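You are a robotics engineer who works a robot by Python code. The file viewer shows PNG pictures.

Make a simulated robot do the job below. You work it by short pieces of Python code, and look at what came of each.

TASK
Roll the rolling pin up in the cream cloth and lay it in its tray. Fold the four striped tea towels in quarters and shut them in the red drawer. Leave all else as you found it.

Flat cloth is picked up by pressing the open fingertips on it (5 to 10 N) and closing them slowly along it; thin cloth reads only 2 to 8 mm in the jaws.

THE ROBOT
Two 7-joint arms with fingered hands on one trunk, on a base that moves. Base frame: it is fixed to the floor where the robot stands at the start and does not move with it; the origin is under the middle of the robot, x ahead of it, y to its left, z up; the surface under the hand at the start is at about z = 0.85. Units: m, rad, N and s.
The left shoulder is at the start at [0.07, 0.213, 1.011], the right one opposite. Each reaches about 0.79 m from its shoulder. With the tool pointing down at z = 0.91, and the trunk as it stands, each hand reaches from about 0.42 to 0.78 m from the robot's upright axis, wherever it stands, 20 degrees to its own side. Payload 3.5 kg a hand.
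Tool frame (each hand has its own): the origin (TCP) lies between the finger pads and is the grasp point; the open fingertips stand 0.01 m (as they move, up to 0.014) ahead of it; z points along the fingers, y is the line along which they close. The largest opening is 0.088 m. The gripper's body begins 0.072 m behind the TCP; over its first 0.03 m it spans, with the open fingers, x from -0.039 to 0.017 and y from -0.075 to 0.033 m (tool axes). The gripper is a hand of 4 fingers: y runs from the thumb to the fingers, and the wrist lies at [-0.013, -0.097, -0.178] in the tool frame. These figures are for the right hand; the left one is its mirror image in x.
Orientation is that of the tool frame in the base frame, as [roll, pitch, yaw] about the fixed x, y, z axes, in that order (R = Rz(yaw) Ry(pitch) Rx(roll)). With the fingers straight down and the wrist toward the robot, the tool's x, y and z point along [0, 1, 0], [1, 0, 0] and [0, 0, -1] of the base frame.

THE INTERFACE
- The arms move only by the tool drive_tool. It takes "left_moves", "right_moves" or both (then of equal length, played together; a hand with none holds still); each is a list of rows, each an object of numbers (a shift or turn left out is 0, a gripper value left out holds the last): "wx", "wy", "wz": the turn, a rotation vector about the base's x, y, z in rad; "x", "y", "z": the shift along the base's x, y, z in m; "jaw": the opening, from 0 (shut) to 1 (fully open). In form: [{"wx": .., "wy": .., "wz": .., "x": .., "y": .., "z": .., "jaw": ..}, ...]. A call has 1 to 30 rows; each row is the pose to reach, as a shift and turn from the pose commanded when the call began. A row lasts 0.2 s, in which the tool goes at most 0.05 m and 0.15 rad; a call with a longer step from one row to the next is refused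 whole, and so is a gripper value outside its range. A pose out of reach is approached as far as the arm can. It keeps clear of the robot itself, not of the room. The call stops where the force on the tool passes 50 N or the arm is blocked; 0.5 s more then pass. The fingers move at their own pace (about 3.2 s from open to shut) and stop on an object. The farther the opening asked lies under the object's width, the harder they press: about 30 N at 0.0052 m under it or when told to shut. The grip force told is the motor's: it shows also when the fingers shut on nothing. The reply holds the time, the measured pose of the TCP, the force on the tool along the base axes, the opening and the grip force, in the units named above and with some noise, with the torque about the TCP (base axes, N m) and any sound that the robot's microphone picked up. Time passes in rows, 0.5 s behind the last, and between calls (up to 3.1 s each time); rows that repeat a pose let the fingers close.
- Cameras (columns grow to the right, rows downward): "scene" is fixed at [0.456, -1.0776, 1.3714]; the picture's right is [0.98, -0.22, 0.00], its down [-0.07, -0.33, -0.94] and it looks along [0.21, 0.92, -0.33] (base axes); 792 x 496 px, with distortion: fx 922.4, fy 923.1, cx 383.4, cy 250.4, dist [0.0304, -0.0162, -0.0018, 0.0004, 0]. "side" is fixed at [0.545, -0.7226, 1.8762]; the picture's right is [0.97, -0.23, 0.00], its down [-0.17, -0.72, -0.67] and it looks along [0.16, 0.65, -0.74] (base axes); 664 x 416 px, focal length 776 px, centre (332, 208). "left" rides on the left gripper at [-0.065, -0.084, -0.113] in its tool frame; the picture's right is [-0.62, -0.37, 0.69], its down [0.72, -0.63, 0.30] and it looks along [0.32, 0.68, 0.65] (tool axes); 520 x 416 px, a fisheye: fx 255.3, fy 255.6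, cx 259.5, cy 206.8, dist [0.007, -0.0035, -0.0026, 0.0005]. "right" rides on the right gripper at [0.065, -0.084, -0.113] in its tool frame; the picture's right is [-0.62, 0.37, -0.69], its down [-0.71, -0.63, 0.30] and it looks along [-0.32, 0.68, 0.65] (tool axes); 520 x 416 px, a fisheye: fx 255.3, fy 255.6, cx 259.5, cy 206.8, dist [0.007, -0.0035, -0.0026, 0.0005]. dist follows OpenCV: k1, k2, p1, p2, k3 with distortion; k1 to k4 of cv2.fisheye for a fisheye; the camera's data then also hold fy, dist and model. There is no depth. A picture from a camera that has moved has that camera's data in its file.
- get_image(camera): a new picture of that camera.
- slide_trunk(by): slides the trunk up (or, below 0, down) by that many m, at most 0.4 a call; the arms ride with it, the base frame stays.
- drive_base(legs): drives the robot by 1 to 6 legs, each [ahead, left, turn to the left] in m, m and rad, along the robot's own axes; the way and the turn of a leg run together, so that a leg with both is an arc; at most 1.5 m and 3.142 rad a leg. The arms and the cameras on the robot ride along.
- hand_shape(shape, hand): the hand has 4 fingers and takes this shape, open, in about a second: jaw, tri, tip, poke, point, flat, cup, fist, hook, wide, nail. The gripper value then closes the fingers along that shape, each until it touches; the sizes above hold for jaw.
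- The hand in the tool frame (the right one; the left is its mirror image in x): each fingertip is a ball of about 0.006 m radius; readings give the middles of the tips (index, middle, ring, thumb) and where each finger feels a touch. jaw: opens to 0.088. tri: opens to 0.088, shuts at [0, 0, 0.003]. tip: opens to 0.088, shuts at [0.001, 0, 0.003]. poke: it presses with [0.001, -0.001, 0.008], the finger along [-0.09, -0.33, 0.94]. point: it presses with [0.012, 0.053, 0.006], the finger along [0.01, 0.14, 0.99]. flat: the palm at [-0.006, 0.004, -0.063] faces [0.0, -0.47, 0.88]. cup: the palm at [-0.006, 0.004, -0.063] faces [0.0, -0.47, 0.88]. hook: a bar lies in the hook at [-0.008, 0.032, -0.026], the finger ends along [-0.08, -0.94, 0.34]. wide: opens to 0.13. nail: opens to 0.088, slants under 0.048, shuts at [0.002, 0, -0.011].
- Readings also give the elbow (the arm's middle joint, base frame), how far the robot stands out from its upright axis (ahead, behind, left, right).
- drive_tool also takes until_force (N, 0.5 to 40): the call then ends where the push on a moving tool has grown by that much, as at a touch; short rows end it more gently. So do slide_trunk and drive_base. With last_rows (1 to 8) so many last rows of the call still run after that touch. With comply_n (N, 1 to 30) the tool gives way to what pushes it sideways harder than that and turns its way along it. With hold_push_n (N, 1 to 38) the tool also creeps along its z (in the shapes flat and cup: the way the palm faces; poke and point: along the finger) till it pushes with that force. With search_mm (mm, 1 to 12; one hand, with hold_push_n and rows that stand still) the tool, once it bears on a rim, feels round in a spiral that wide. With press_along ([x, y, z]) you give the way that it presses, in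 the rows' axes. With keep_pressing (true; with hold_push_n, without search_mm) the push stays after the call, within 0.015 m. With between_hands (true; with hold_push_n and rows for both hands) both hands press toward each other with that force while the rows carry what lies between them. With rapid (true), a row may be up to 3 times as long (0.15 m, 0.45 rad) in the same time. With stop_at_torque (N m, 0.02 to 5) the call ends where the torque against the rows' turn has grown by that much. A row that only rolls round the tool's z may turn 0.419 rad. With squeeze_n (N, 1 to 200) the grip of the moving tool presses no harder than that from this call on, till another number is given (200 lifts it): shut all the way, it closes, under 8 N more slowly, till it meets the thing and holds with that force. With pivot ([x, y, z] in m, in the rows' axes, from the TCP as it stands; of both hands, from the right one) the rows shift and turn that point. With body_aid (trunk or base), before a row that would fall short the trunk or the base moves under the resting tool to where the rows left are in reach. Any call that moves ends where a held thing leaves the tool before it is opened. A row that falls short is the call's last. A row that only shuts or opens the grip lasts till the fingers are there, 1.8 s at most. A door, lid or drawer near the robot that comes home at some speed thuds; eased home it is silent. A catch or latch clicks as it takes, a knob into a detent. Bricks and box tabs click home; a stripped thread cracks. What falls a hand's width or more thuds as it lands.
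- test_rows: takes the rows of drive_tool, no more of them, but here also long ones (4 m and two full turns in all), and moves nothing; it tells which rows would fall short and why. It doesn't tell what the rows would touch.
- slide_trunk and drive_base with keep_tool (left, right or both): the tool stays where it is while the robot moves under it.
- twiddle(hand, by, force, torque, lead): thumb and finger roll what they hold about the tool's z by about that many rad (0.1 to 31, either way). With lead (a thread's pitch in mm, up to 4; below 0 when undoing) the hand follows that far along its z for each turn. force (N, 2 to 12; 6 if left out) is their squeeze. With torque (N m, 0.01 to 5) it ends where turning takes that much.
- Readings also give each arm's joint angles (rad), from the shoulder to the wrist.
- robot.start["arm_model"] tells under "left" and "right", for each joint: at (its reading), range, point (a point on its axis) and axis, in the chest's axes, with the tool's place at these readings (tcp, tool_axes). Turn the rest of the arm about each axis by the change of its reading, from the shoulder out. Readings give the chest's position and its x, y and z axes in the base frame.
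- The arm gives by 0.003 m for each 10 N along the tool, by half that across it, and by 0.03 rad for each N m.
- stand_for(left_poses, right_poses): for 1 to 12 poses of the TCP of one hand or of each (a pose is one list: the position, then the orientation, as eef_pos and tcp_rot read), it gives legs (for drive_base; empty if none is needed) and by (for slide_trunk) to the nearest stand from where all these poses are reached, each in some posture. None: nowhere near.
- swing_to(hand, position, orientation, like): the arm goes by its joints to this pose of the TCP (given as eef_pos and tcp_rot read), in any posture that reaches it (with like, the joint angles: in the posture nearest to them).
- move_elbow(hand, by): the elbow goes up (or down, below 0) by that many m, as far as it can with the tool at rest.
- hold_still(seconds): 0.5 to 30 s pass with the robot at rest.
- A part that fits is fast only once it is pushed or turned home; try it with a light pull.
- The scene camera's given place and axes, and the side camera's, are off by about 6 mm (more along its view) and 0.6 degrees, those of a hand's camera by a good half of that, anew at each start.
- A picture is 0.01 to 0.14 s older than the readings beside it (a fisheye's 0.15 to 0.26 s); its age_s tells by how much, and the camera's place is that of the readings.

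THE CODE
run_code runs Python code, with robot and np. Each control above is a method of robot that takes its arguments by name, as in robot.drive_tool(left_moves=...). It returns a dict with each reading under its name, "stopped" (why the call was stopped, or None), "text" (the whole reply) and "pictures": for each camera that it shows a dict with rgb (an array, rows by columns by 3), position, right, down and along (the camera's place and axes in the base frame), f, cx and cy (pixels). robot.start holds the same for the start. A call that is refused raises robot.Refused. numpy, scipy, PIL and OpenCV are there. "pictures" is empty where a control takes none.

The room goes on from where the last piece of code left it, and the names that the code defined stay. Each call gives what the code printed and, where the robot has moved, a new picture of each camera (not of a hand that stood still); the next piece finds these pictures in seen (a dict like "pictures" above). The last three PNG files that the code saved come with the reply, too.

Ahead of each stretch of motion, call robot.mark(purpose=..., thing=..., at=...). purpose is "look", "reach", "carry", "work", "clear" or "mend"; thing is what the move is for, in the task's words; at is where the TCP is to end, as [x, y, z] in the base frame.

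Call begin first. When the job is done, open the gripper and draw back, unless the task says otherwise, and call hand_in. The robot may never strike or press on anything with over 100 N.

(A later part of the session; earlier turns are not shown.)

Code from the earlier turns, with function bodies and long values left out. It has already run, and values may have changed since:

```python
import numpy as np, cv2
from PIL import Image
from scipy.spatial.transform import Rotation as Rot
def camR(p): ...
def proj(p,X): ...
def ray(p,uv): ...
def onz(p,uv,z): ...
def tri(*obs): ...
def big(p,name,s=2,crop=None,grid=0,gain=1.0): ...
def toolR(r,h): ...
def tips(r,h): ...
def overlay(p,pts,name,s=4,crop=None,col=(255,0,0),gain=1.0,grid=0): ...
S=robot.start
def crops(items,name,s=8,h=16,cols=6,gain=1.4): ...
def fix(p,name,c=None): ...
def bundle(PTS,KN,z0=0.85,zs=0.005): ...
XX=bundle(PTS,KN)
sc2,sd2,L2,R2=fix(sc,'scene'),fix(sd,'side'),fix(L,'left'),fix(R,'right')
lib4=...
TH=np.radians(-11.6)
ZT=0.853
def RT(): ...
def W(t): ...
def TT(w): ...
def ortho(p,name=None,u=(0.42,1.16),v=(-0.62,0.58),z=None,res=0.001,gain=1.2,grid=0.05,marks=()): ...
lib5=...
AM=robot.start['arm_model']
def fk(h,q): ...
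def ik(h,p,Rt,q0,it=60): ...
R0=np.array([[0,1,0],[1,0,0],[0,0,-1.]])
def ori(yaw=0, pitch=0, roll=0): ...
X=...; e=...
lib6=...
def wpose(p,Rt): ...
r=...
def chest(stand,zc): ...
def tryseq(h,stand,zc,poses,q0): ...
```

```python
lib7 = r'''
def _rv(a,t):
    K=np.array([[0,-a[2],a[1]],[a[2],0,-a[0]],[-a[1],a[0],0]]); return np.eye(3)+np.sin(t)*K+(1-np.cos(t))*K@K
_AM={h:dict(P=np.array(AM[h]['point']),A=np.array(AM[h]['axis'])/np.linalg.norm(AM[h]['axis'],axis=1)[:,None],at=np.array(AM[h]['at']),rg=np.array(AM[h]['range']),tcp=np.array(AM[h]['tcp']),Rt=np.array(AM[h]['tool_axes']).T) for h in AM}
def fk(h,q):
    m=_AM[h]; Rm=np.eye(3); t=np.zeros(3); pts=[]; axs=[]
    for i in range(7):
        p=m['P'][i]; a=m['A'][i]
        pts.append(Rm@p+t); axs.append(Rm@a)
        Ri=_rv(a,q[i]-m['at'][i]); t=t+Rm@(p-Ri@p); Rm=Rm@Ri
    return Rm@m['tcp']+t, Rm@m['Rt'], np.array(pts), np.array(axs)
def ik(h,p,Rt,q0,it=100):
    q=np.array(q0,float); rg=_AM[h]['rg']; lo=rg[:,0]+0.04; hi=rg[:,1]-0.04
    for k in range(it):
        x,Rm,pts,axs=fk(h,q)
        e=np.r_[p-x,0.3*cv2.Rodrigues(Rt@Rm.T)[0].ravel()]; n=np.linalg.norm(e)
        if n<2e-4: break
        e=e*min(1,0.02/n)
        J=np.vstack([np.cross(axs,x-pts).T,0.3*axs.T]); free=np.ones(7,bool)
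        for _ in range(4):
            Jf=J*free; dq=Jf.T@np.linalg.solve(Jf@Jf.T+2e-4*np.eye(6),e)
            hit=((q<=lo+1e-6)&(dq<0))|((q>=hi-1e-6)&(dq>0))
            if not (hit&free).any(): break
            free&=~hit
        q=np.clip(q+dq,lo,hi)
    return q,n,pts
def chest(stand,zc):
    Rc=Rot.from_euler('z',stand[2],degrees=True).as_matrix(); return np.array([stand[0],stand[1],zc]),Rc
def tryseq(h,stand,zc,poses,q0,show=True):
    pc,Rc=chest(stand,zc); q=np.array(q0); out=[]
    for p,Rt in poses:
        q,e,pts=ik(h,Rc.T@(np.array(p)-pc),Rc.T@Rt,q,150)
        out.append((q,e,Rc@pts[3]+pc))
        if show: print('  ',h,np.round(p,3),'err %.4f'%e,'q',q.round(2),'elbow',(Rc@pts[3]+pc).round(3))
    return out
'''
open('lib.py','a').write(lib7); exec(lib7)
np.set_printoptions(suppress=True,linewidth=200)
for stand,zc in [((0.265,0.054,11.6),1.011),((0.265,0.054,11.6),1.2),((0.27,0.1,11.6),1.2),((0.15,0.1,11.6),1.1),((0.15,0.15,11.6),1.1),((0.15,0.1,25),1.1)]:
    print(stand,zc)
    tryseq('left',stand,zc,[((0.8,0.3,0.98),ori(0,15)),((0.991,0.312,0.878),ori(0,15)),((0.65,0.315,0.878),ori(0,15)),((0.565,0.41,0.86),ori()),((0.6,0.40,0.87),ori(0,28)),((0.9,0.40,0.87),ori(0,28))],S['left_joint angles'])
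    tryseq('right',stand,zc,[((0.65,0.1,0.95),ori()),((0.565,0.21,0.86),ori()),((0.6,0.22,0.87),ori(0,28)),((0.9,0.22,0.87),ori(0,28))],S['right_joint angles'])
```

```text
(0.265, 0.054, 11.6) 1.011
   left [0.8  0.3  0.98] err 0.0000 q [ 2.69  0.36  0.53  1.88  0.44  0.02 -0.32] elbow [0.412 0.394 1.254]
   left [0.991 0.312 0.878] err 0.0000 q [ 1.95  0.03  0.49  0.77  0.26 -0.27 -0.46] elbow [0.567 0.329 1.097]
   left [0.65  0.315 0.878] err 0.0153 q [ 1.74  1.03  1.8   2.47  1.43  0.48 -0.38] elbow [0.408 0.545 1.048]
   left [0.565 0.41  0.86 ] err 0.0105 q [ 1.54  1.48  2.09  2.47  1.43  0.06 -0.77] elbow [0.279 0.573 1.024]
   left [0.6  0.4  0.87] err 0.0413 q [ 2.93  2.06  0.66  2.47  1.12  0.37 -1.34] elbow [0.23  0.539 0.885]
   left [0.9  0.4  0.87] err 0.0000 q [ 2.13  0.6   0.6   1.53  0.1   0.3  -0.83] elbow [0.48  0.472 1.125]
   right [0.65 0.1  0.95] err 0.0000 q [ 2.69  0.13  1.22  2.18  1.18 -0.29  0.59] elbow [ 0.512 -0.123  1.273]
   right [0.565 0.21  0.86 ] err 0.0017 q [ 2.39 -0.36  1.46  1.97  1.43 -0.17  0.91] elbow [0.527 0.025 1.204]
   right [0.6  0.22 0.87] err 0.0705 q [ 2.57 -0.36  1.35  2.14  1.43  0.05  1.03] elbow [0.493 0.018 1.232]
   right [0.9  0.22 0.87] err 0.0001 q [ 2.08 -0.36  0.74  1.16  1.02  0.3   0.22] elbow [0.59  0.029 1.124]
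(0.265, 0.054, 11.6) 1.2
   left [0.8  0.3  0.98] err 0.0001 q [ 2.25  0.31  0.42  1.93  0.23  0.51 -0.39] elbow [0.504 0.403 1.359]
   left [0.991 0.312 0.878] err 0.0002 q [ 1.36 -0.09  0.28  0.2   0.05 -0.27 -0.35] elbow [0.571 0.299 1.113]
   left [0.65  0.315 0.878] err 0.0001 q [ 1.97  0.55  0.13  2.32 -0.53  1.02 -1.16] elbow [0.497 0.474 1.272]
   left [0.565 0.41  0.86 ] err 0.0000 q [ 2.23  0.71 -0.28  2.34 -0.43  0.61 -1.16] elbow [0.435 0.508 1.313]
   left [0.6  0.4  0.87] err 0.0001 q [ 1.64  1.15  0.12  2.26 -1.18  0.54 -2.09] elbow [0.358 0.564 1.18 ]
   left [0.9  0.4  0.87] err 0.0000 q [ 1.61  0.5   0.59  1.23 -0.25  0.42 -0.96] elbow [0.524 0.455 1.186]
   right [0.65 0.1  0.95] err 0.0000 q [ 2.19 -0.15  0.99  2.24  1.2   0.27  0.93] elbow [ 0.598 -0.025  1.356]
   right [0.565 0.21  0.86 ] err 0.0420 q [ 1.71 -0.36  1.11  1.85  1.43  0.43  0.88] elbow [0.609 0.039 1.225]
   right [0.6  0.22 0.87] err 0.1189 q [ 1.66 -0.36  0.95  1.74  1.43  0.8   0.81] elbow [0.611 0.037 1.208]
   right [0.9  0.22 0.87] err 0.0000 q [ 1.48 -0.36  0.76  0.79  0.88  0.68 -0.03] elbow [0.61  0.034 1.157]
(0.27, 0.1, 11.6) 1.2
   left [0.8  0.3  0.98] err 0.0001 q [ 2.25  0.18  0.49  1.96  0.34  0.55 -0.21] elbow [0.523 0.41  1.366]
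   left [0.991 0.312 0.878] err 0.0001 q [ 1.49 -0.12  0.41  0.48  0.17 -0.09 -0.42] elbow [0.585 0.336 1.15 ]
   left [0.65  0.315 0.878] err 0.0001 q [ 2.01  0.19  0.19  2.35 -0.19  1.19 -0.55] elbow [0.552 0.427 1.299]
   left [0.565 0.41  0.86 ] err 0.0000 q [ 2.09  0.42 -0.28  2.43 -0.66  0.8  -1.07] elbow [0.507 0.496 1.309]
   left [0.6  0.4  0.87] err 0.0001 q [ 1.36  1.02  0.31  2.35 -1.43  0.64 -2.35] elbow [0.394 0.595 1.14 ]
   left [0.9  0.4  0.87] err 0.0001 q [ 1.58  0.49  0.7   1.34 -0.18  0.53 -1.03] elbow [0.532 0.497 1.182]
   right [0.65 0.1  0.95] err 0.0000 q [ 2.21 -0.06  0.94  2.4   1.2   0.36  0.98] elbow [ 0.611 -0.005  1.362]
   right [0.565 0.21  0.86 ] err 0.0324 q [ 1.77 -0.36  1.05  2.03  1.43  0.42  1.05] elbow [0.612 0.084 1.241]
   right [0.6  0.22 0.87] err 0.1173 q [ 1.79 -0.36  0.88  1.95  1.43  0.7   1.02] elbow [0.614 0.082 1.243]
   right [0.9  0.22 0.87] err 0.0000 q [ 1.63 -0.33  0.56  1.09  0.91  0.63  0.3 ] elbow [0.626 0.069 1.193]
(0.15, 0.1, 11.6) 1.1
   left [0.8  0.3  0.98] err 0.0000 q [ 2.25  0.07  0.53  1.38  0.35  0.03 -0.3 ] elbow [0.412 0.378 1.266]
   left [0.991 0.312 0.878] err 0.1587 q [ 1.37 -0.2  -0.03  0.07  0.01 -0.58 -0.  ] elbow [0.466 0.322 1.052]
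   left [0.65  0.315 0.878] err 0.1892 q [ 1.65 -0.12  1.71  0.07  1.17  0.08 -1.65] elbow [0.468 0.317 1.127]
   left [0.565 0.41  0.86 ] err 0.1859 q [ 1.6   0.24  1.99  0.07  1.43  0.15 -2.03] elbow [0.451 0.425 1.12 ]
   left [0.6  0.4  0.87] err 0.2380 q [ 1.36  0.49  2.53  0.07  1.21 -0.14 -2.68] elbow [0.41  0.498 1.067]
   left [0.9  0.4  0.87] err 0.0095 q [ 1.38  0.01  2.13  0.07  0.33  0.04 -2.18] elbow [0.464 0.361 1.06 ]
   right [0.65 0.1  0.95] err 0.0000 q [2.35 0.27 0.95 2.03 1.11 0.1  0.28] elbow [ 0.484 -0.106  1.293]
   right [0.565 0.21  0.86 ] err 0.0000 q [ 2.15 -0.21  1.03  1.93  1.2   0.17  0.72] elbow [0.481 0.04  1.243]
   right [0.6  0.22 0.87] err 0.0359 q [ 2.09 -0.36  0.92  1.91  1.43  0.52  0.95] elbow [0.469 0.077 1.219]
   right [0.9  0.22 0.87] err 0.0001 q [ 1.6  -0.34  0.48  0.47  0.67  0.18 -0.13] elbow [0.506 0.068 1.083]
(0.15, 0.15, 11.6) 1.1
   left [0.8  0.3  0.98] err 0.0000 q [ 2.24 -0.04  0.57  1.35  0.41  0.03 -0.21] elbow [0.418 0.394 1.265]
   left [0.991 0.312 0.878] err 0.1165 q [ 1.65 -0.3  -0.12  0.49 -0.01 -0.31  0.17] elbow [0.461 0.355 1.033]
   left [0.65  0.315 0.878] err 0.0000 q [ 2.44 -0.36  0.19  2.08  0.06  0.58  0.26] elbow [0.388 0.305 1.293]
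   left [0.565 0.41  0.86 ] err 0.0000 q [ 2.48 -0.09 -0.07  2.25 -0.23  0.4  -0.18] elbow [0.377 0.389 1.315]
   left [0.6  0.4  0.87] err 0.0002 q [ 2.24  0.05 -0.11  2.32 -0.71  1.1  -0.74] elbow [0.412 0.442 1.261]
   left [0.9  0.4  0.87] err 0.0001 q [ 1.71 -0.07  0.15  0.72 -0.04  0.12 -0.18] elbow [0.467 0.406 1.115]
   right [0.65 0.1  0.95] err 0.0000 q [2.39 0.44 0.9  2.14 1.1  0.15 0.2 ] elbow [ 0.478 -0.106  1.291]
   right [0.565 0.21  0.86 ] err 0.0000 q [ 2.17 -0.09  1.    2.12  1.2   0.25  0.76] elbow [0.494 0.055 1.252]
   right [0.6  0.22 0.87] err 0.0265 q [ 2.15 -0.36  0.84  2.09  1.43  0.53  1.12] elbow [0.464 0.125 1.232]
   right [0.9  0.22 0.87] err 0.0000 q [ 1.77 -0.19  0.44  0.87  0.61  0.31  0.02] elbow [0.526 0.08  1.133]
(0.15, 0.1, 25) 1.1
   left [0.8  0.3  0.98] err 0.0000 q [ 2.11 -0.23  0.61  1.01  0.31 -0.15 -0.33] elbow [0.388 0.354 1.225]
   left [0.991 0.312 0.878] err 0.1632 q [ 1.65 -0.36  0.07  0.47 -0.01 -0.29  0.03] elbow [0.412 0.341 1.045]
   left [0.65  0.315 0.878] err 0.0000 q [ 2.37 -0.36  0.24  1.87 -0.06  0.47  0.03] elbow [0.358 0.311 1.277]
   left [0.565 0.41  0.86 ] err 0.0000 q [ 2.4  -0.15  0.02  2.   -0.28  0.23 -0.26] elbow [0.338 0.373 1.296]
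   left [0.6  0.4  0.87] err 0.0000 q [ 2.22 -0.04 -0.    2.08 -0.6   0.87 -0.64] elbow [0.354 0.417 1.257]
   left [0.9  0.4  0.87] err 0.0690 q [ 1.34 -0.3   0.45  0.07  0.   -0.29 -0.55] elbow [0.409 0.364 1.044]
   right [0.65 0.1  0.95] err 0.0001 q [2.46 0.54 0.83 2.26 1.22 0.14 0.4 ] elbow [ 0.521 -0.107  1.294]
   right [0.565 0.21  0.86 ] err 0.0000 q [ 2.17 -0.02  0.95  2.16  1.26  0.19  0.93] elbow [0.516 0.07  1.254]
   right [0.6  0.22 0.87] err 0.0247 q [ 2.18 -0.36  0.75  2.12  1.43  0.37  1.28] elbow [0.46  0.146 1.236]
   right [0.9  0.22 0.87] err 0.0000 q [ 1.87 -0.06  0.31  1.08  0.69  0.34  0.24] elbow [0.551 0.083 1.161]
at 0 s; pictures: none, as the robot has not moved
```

```python
lib8 = r'''
from scipy.interpolate import PchipInterpolator
from scipy.spatial.transform import Slerp
G=globals().get('G',dict(last=robot.start,jaw={'left':1.0,'right':1.0}))
def pos(h,r=None): return TT((r or G['last'])[h+'_eef_pos'])
def rot(h,r=None): return RT().T@toolR(r or G['last'],h)
def ypr(Rm):
    a=Rot.from_matrix(Rm@R0.T).as_euler('ZYX',degrees=True); return np.array([a[0],-a[1],a[2]])
def stand(r=None):
    r=r or G['last']; x,y,a=r['robot x, y, heading']; p=TT([x,y,0]); return (p[0],p[1],np.degrees(a-TH))
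def rep(r,hands=('left','right')):
    if 'left_eef_pos' in r: G['last']=r
    print('t=%.1f'%r.get('clock',-1),'stopped:',r.get('stopped'),'| stand',np.round(stand(),3),'zc %.3f'%G['last']['chest position'][2])
    known=set(robot.start)|{'pictures'}
    for k in r:
        if k not in known: print('   *',k,':',r[k])
    for h in hands:
        print('  ',h,pos(h).round(4),'ypr',ypr(rot(h)).round(1),'w',r[h+'_width'],'g',r[h+'_grip_force'],'F',TT(r[h+'_contact_force']).round(1),'elb',TT(r[h+'_elbow']).round(2),'q',np.round(r[h+'_joint angles'],2))
    return r
def mark(purpose,thing,at): robot.mark(purpose=purpose,thing=thing,at=[round(float(a),3) for a in W(at)])
def plan(wps,v=0.04,w=0.12,n=None,ease=True,start=None):
    # wps: {hand:[(pos|None,R|None,jaw|None),...]} in the table frame -> {hand:[(p,R,jaw)]} per row
    K=max(len(x) for x in wps.values()); D={}
    for h,x in wps.items():
        p,Rm,j=(start[h] if start and h in start else (pos(h),rot(h),G['jaw'][h])); Pp=[np.array(p,float)];Rr=[Rm];Jj=[j]
        for i in range(K):
            a=tuple(x[min(i,len(x)-1)])+(None,None)
            Pp.append(Pp[-1] if a[0] is None else np.array(a[0],float)); Rr.append(Rr[-1] if a[1] is None else a[1]); Jj.append(Jj[-1] if a[2] is None else a[2])
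        D[h]=(np.array(Pp),Rot.from_matrix(np.array(Rr)),np.array(Jj,float))
    vv=np.broadcast_to(v,(K,))
    dur=np.array([max(max(np.linalg.norm(D[h][0][i+1]-D[h][0][i])/vv[i],(D[h][1][i+1]*D[h][1][i].inv()).magnitude()/w,0.3) for h in D) for i in range(K)])
    t=np.r_[0,np.cumsum(dur)]; N=n or max(1,int(np.ceil(t[-1]+(1 if ease and t[-1]>2.5 else 0))))
    while True:
        wt=np.ones(N)
        if ease and N>3: wt[0]=0.6; wt[-1]=0.45
        s=np.clip(np.cumsum(wt)/wt.sum()*t[-1],0,t[-1]); out={}; ok=True
        for h,(Pp,Rr,Jj) in D.items():
            p=PchipInterpolator(t,Pp)(s); Rs=Slerp(t,Rr)(s); j=np.interp(s,t,Jj)
            out[h]=list(zip(p,Rs.as_matrix(),j))
            pp=np.vstack([Pp[:1],p]); ra=Rot.concatenate([Rr[0],Rs])
            if np.linalg.norm(np.diff(pp,axis=0),axis=1).max()>0.049 or (ra[1:]*ra[:-1].inv()).magnitude().max()>0.147: ok=False
        if ok: return out
        N+=1
def torows(h,seq,p0=None,Rr0=None,jaw=True):
    p0=pos(h) if p0 is None else p0; Rr0=rot(h) if Rr0 is None else Rr0; rows=[]
    for p,Rm,j in seq:
        d=W(p-p0); rv=W(Rot.from_matrix(Rm@Rr0.T).as_rotvec())
        row=dict(x=float(d[0]),y=float(d[1]),z=float(d[2]),wx=float(rv[0]),wy=float(rv[1]),wz=float(rv[2]))
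        if jaw and j is not None: row['jaw']=float(np.clip(j,0,1))
        rows.append(row)
    return rows
def test(pl):
    N=len(next(iter(pl.values()))); idx=np.unique(np.linspace(0,N-1,min(N,30)).round().astype(int))
    r=robot.test_rows(**{h+'_moves':torows(h,[s[i] for i in idx]) for h,s in pl.items()})
    bad=[l for l in r['text'].split('\n') if 'fingertips at' not in l]
    return bad
def predict(pl,every=4):
    r=G['last']; pc=TT(r['chest position']); Rc=RT().T@np.array(r['chest axes']).T
    for h,s in pl.items():
        q=np.array(r[h+'_joint angles']); mv=-9; me=0
        for p,Rm,j in s:
            q,e,pts=ik(h,Rc.T@(p-pc),Rc.T@Rm,q,40); el=Rc@pts[3]+pc; mv=max(mv,el[1]); me=max(me,e)
        print('  predict',h,'max err %.4f'%me,'elbow max v %.3f'%mv,'end',el.round(2),'q',q.round(2))
def run(pl,hold=0,quiet=False,**kw):
    N=len(next(iter(pl.values()))); pl={h:s+[s[-1]]*hold for h,s in pl.items()}; N+=hold
    base={h:(pos(h),rot(h)) for h in pl}
    if 'base' in kw: base.update(kw.pop('base'))
    usej={h:any(abs(a[2]-G['jaw'][h])>1e-6 for a in s) for h,s in pl.items()}
    nch=int(np.ceil(N/30)); b=np.linspace(0,N,nch+1).round().astype(int)
    for i in range(nch):
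        r=robot.drive_tool(**{h+'_moves':torows(h,s[b[i]:b[i+1]],*base[h],jaw=usej[h]) for h,s in pl.items()},**kw)
        G['last']=r
        for h,s in pl.items(): base[h]=s[b[i+1]-1][:2]; G['jaw'][h]=float(s[b[i+1]-1][2])
        if r['stopped']: break
    if not quiet or r['stopped']: rep(r,list(pl))
    return r
def go(left=None,right=None,v=0.04,w=0.12,n=None,ease=True,check=True,dry=False,**kw):
    wps={h:x for h,x in (('left',left),('right',right)) if x}
    pl=plan(wps,v,w,n,ease)
    if check or dry:
        bad=test(pl)
        if dry: print(len(next(iter(pl.values()))),'rows',bad); predict(pl); return pl
        if any('would fall short' in l and 'none' not in l.lower().split('short')[-1][:8] for l in bad):
            print('NOT RUN',bad); raise RuntimeError('short')
    return run(pl,**kw)
def drive(u,v,hd=None,**kw):
    s=stand(); hd=s[2] if hd is None else hd; a=np.radians(s[2]); b=np.radians(hd-s[2])
    d=np.array([u-s[0],v-s[1]]); d=np.array([[np.cos(a),np.sin(a)],[-np.sin(a),np.cos(a)]])@d
    if abs(b)>1e-3:
        M=np.array([[np.sin(b),-(1-np.cos(b))],[1-np.cos(b),np.sin(b)]])/b; d=np.linalg.solve(M,d)
    return rep(robot.drive_base(legs=[[float(d[0]),float(d[1]),float(b)]],**kw))
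def trunk(by,**kw): return rep(robot.slide_trunk(by=float(by),**kw))
def cam(n):
    r=robot.get_image(camera=n); return fix(r['pictures'][n],n)
'''
open('lib.py','a').write(lib8); exec(lib8)
print(test(plan({'left':[(pos('left')+[0.05,0,0.05],)]})))
mark('reach','rolling pin',(0.715,0.356,0.93))
trunk(0.06)
drive(0.27,0.12)
```

```text
['every row is in reach']
t=1.3 stopped: None | stand [-0.002  0.002 11.6  ] zc 1.072
   left [0.4398 0.2357 0.9312] ypr [12.1  0.2 -0.1] w 0.0874 g 0.0 F [ 0.1 -0.4  0.7] elb [0.16 0.32 1.32] q [2.66 0.28 0.54 2.2  0.6  0.09 0.08]
   right [ 0.4882 -0.1316  0.9761] ypr [11.5  0.3  0.2] w 0.0878 g 0.1 F [-0.2  0.2 -0.3] elb [ 0.27 -0.38  1.25] q [ 2.65  0.87  0.85  2.27  1.1   0.03 -0.27]
t=4.2 stopped: None | stand [ 0.271  0.119 11.6  ] zc 1.071
   left [0.7111 0.3516 0.9321] ypr [11.9  0.3 -0.1] w 0.0874 g 0.1 F [-0.1  0.1  0.3] elb [0.44 0.44 1.32] q [2.67 0.28 0.54 2.2  0.6  0.09 0.08]
   right [ 0.7592 -0.0165  0.977 ] ypr [11.4  0.3  0.2] w 0.0878 g 0.1 F [-0.5  0.3 -0.3] elb [ 0.54 -0.26  1.25] q [ 2.65  0.87  0.85  2.27  1.1   0.03 -0.27]
at 4 s; pictures: scene, right, left, side
```

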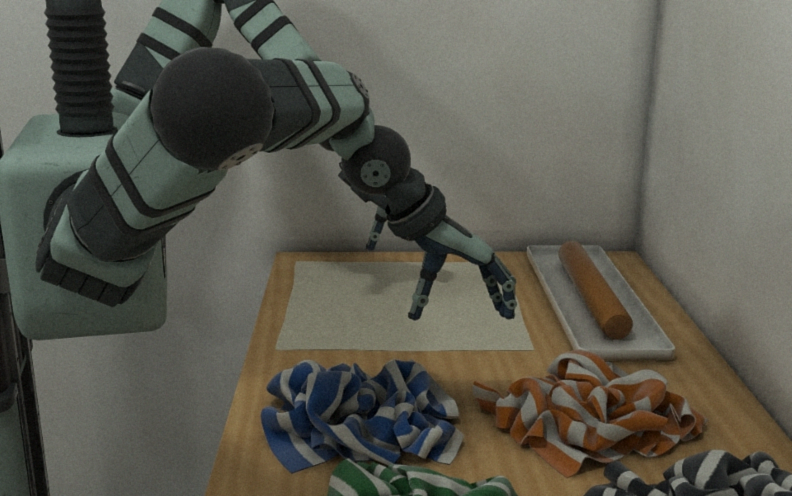

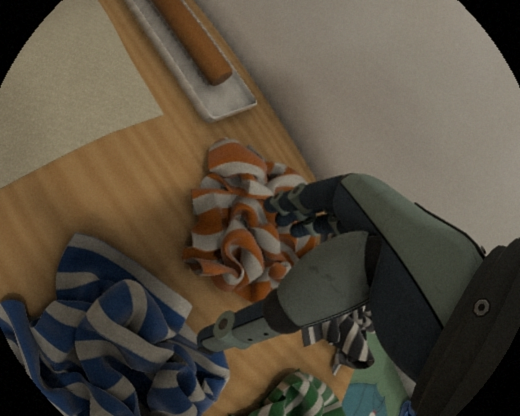

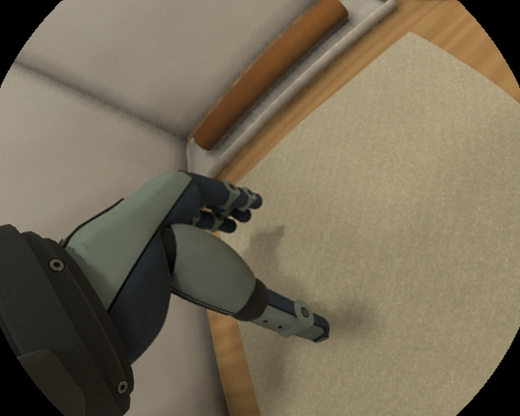

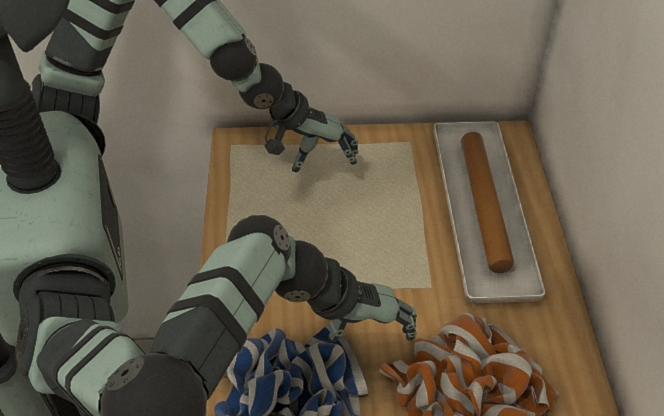

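```python
def snap():
    return {k:fix(v,k) for k,v in seen.items()}
C=snap(); r=G['last']; T2=np.vstack([tips(r,'left'),tips(r,'right')])
RAW1=dict(seen); R1=r
items=[(C['scene'],proj(C['scene'],T2[i])) for i in (3,6,7)]+[(C['side'],proj(C['side'],T2[i])) for i in (0,3,6)]
items+=[(C['left'],proj(C['left'],XX['cfr'])),(C['right'],proj(C['right'],XX['cfr'])),(C['right'],proj(C['right'],XX['b2'])),(C['left'],proj(C['left'],W([0.9927,0.163,0.878]))),(C['right'],proj(C['right'],W([0.9927,0.163,0.878]))),(C['left'],proj(C['left'],W([0.988,0.46,0.878])))]
crops(items,'a.png')
print('column front', [TT(onz(C['scene'],(47,490),z)).round(3) for z in (0.7,0.75,0.8)])
pl=go(left=[((0.93,0.315,0.95),ori(0,10),0.75),((0.987,0.308,0.925),ori(0,10),0.75),((0.992,0.308,0.874),None,None)],dry=True)
```

```text
column front [array([0.251, 0.054, 0.7  ]), array([ 0.281, -0.021,  0.75 ]), array([ 0.312, -0.097,  0.8  ])]
10 rows ['every row is in reach']
  predict left max err 0.0001 elbow max v 0.432 end [0.59 0.35 1.12] q [ 1.84 -0.12  0.45  0.71  0.31 -0.27 -0.36]
at 4 s; pictures: scene, side, a.png
```

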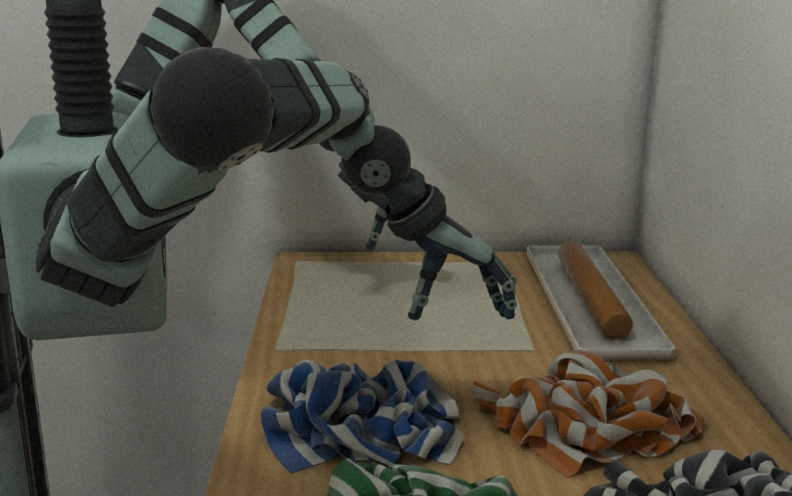

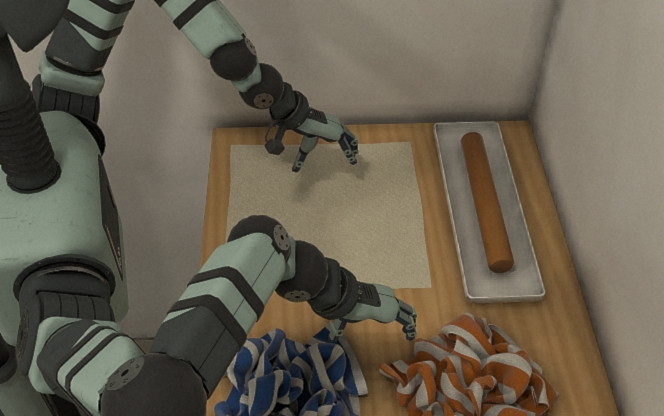

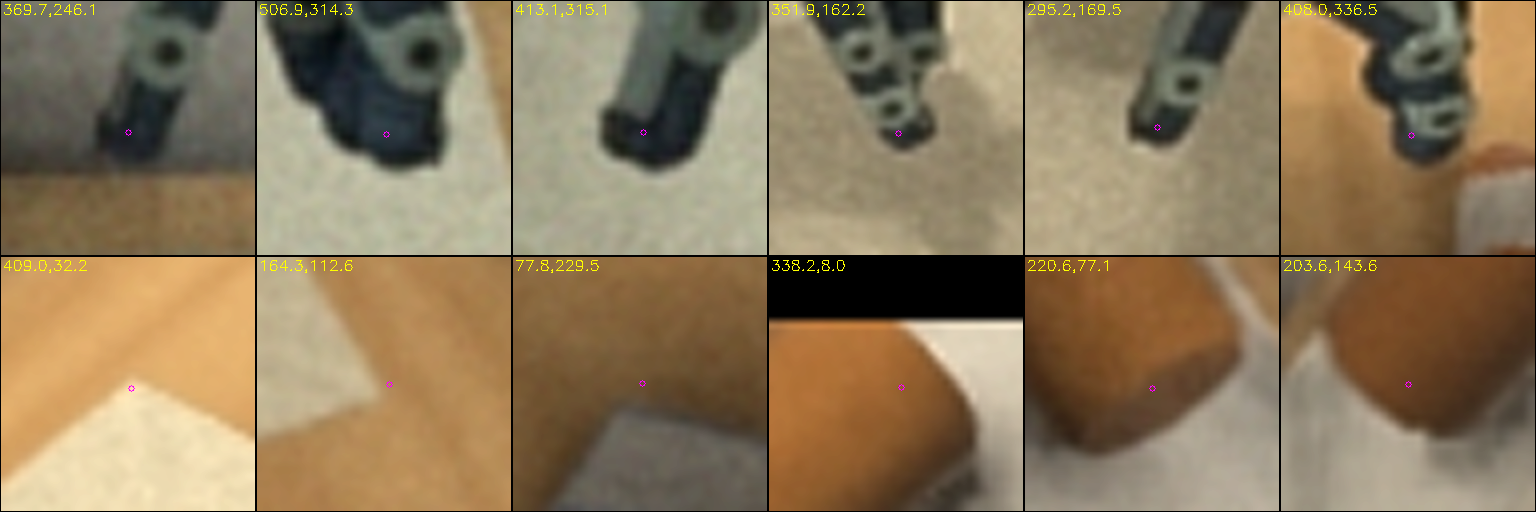

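```python
mark('reach','rolling pin',(0.992,0.308,0.875))
r=go(left=[((0.93,0.315,0.95),ori(0,10),0.75),((0.987,0.308,0.925),ori(0,10),0.75),((0.992,0.308,0.875),None,None)],v=[0.045,0.035,0.02])
print(r['text'])
```

```text
t=6.9 stopped: None | stand [ 0.271  0.119 11.6  ] zc 1.071
   * left_touch : [None, None, None, [-0.003, -0.0452, 0.0091]]
   * left joints allow a turn about the tool's z of : [0.524, -0.524]
   left [0.9932 0.3075 0.8784] ypr [-0.  10.1  0. ] w 0.069 g 0.0 F [0.4 0.1 6. ] elb [0.59 0.35 1.13] q [ 1.87 -0.12  0.44  0.74  0.3  -0.26 -0.33]
clock: 6.9
left_eef_pos: [1.0347, 0.1015, 0.8784]
left_tcp_rot: [2.965, 0.0, 1.368]
left_contact_force: [0.4, 0.0, 6.0]
left_ft_torque: [0.08, 0.24, 0.02]
left_width: 0.069
left_grip_force: 0.0
left_shape: jaw
left_fingertips: [[-0.0053, 0.039, 0.0045], [0.0093, 0.0386, 0.0028], [0.0221, 0.0399, -0.0002], [0.0005, -0.0399, 0.0027]]
left_touch: [-, -, -, [-0.003, -0.0452, 0.0091]]
left_joint angles: [1.868, -0.122, 0.435, 0.74, 0.3, -0.265, -0.333]
left_elbow: [0.6461, 0.2239, 1.1321]
right_eef_pos: [0.74, -0.1692, 0.977]
right_tcp_rot: [3.135, -0.004, 1.567]
right_contact_force: [-0.3, 0.7, -0.4]
right_ft_torque: [-0.08, -0.06, -0.05]
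right_width: 0.0878
right_grip_force: 0.0
right_shape: jaw
right_fingertips: [[0.0046, 0.0494, 0.0023], [-0.0093, 0.0491, 0.0037], [-0.023, 0.0506, -0.0001], [-0.0005, -0.0505, 0.0011]]
right_joint angles: [2.651, 0.869, 0.853, 2.272, 1.105, 0.03, -0.271]
right_elbow: [0.473, -0.365, 1.2451]
left joints allow a turn about the tool's z of: [0.524, -0.524]
trunk travel left (down, up): [-0.635, 0.205]
robot x, y, heading: [0.2899, 0.0623, -0.0]
stands out: [0.8, 0.26, 0.27, 0.5]
chest position: [0.2922, 0.0583, 1.0714]
chest axes: [[1.0, -0.0019, -0.0023], [0.0019, 1.0, 0.0011], [0.0023, -0.0011, 1.0]]
at 7 s; pictures: scene, left, side
```

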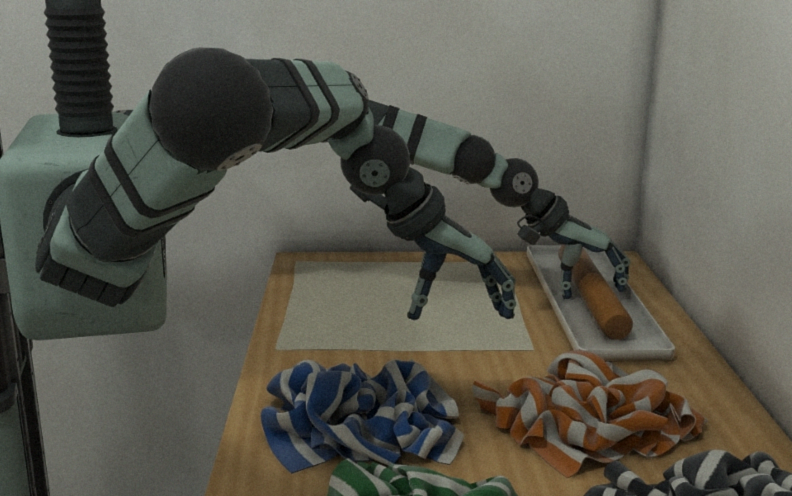

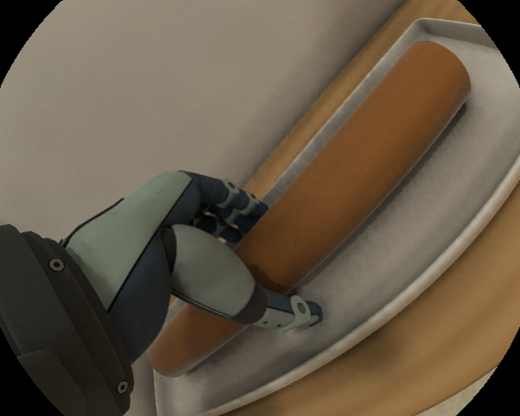

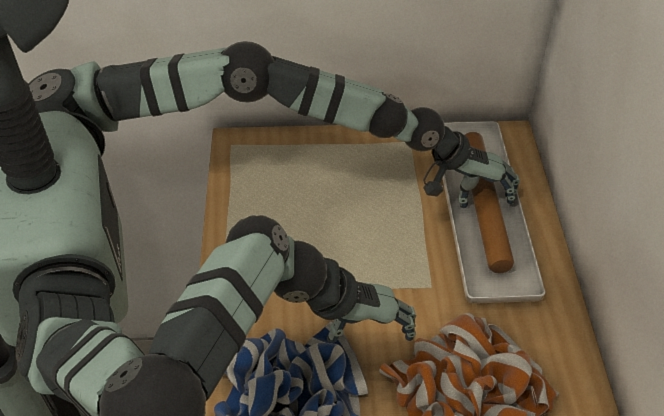

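```python
mark('reach','rolling pin',(0.993,0.308,0.877))
r=robot.drive_tool(left_moves=[dict(z=0.0025,jaw=0.7),dict(z=0.0025,jaw=0.0)],squeeze_n=22); G['jaw']['left']=0.0
rep(r,['left']); print(r['left_fingertips'])
```

```text
t=8.9 stopped: None | stand [ 0.271  0.119 11.6  ] zc 1.071
   * left_touch : [[-0.0056, 0.0208, 0.0023], [0.0086, 0.0195, 0.0019], [0.0234, 0.0213, -0.0026], [-0.001, -0.0176, 0.0005]]
   * left joints allow a turn about the tool's z of : [0.524, -0.524]
   left [0.9913 0.3084 0.8777] ypr [-0. 10. -0.] w 0.0307 g 22.4 F [ 0.  -0.2  0.3] elb [0.59 0.35 1.14] q [ 1.89 -0.11  0.44  0.78  0.3  -0.25 -0.33]
[[-0.0042, 0.0243, 0.0029], [0.0094, 0.0238, 0.003], [0.0228, 0.0248, 0.0009], [-0.0015, -0.0202, 0.0024]]
at 9 s; pictures: scene, left, side
```

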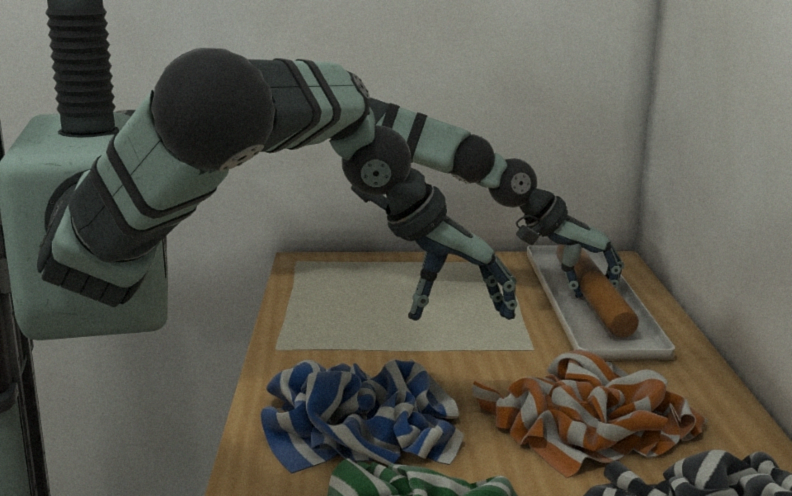

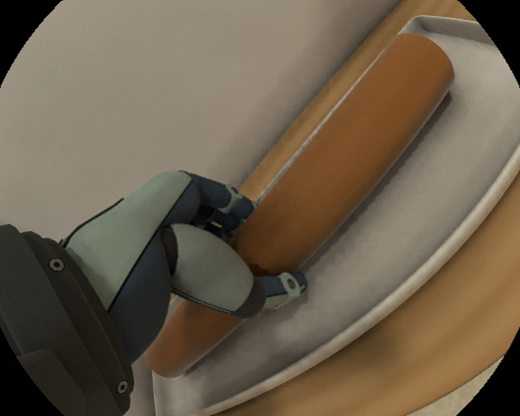

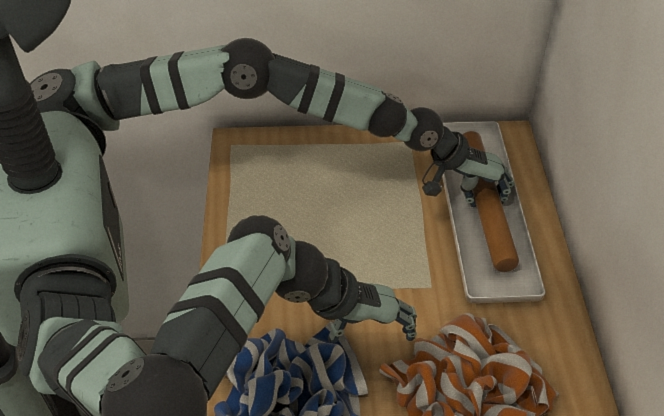

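```python
mark('carry','rolling pin',(0.645,0.312,0.91))
r=go(left=[((0.985,0.308,0.915),None),((0.92,0.31,0.935),ori(-1,8)),((0.785,0.312,0.915),ori(-2.5,4))],v=[0.02,0.035,0.04])
drive(0.13,0.12)
C=snap()
```

```text
t=11.8 stopped: None | stand [ 0.271  0.119 11.6  ] zc 1.072
   * left_touch : [[-0.0047, 0.0209, 0.0012], [0.0088, 0.0205, 0.0017], [0.0236, 0.0219, -0.0004], [-0.0003, -0.0168, 0.0011]]
   * left joints allow a turn about the tool's z of : [4.014, -1.396]
   left [0.7856 0.3117 0.9151] ypr [-2.3  3.8  0.2] w 0.0307 g 22.0 F [ 0.  -0.1 -2.7] elb [0.48 0.42 1.29] q [ 2.48  0.2   0.54  1.95  0.41  0.11 -0.2 ]
t=13.8 stopped: None | stand [ 0.133  0.116 11.485] zc 1.072
   * left_touch : [[-0.0056, 0.0202, 0.0029], [0.0088, 0.0207, 0.0016], [0.0228, 0.0225, -0.0009], [-0.0002, -0.0164, 0.0008]]
   left [0.6433 0.3149 0.9151] ypr [-2.1  3.8  0.1] w 0.0307 g 21.6 F [ 0.1 -0.4 -2.4] elb [0.34 0.43 1.29] q [ 2.48  0.2   0.54  1.95  0.41  0.12 -0.21]
   right [ 0.6195 -0.0137  0.9762] ypr [11.5  0.3  0.2] w 0.0878 g 0.1 F [-0.4  0.5 -0.2] elb [ 0.4  -0.26  1.25] q [ 2.65  0.87  0.85  2.27  1.1   0.03 -0.27]
at 14 s; pictures: scene, right, left, side
```

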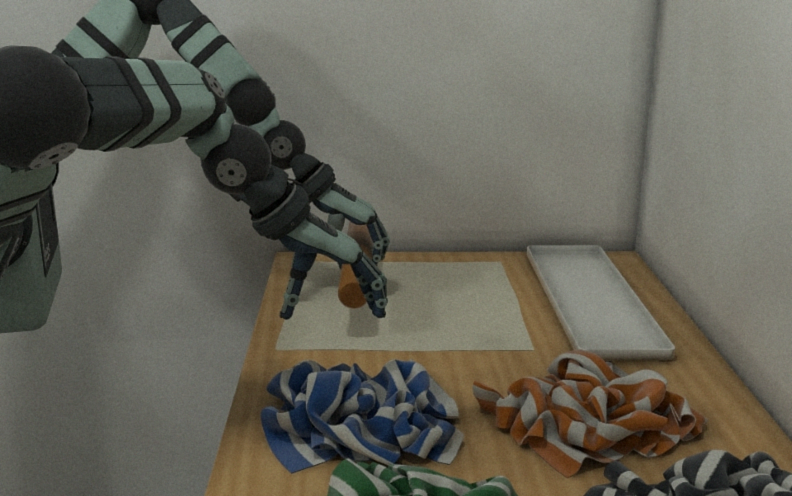

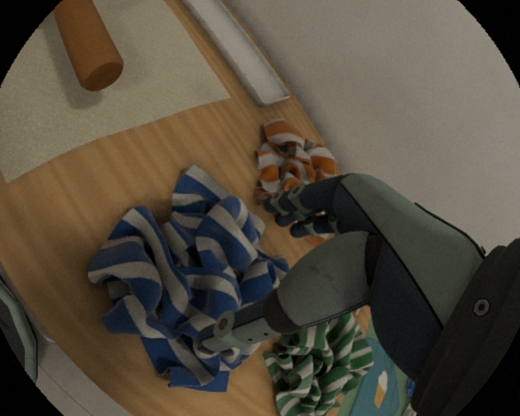

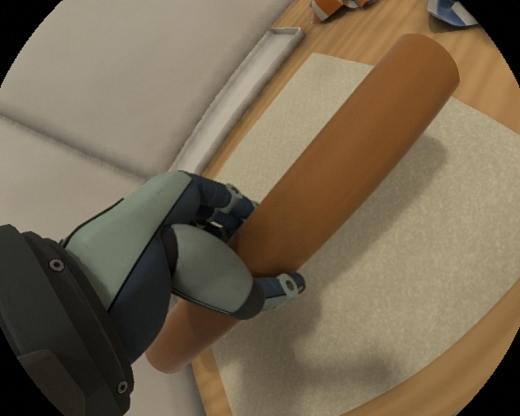

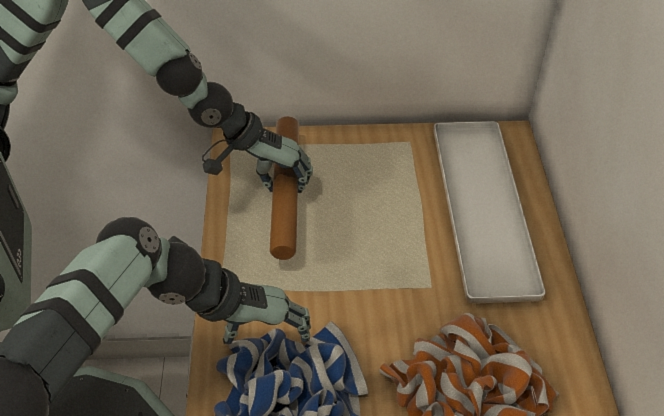

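```python
X1,e=tri((C['side'],(283.5,253)),(C['right'],(102.5,76.5)),(C['scene'],(351,294.5))); print(TT(X1),e)
print(TT(onz(C['side'],(287.5,123.5),X1[2])))
ortho(C['side'],'a.png',z=X1[2],u=(0.5,0.8),v=(0.1,0.55),res=0.0005)
big(C['right'],'b.png',3)
```

```text
[0.6627663  0.06957779 1.00933092] [0.0263, 0.0486, 0.0501]
[0.65142301 0.37093847 1.00933092]
at 14 s; pictures: a.png, b.png
```

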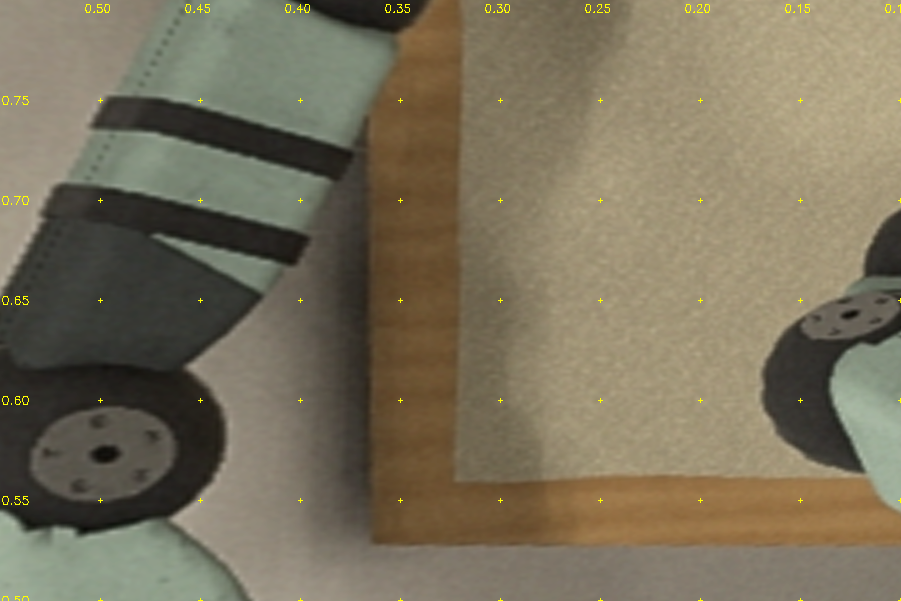

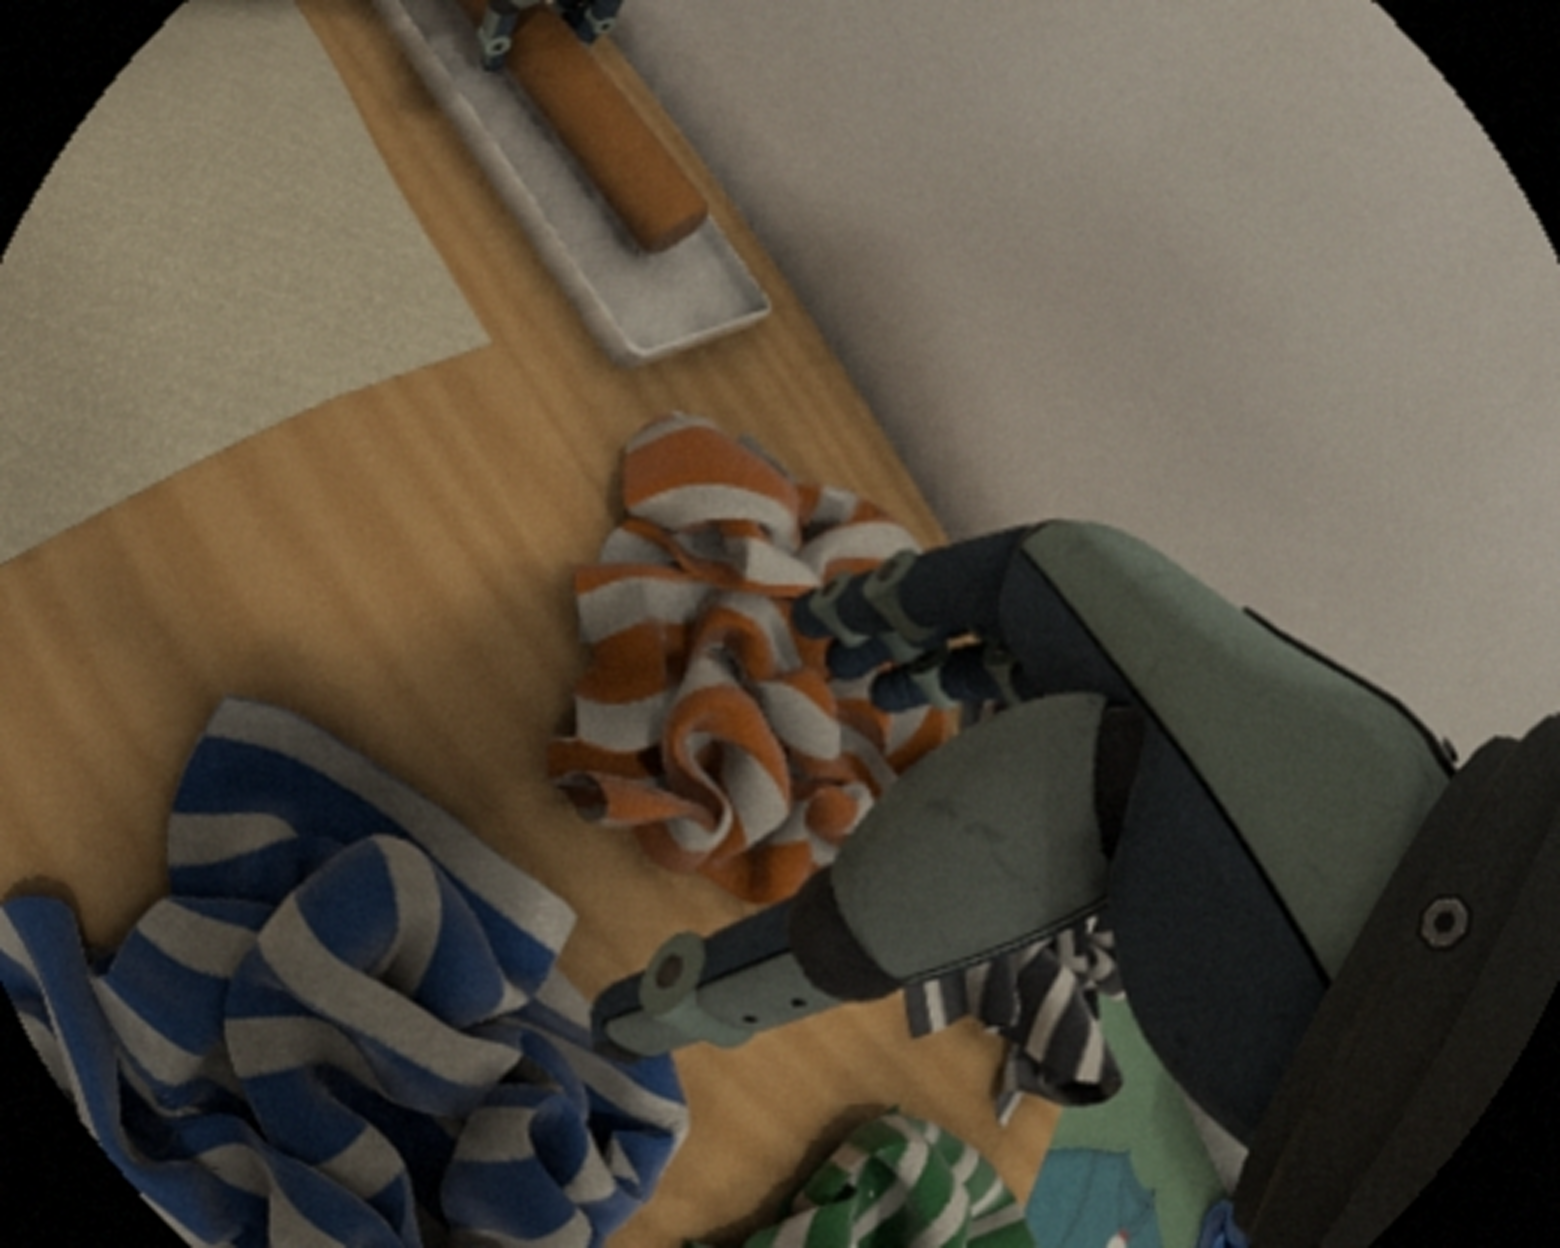

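```python
HIST=[{k:fix(v,k) for k,v in robot.start['pictures'].items()},{k:fix(v,k) for k,v in RAW1.items()},C]
def snap():
    c={k:fix(v,k) for k,v in seen.items()}; HIST.append(c); return c
C=snap()
X1,e=tri((C['side'],(283.5,253)),(C['right'],(102.5,76.5)),(C['scene'],(351,294.5))); print(TT(X1),e)
print(TT(onz(C['side'],(287.5,123.5),X1[2])))
ortho(C['side'],'a.png',z=X1[2],u=(0.5,0.8),v=(0.1,0.55),res=0.0005)
big(C['right'],'b.png',3)
```

```text
[0.63940799 0.16501839 0.92259143] [0.0026, 0.0008, 0.0023]
[0.64847821 0.46805969 0.92259143]
at 14 s; pictures: a.png, b.png
```

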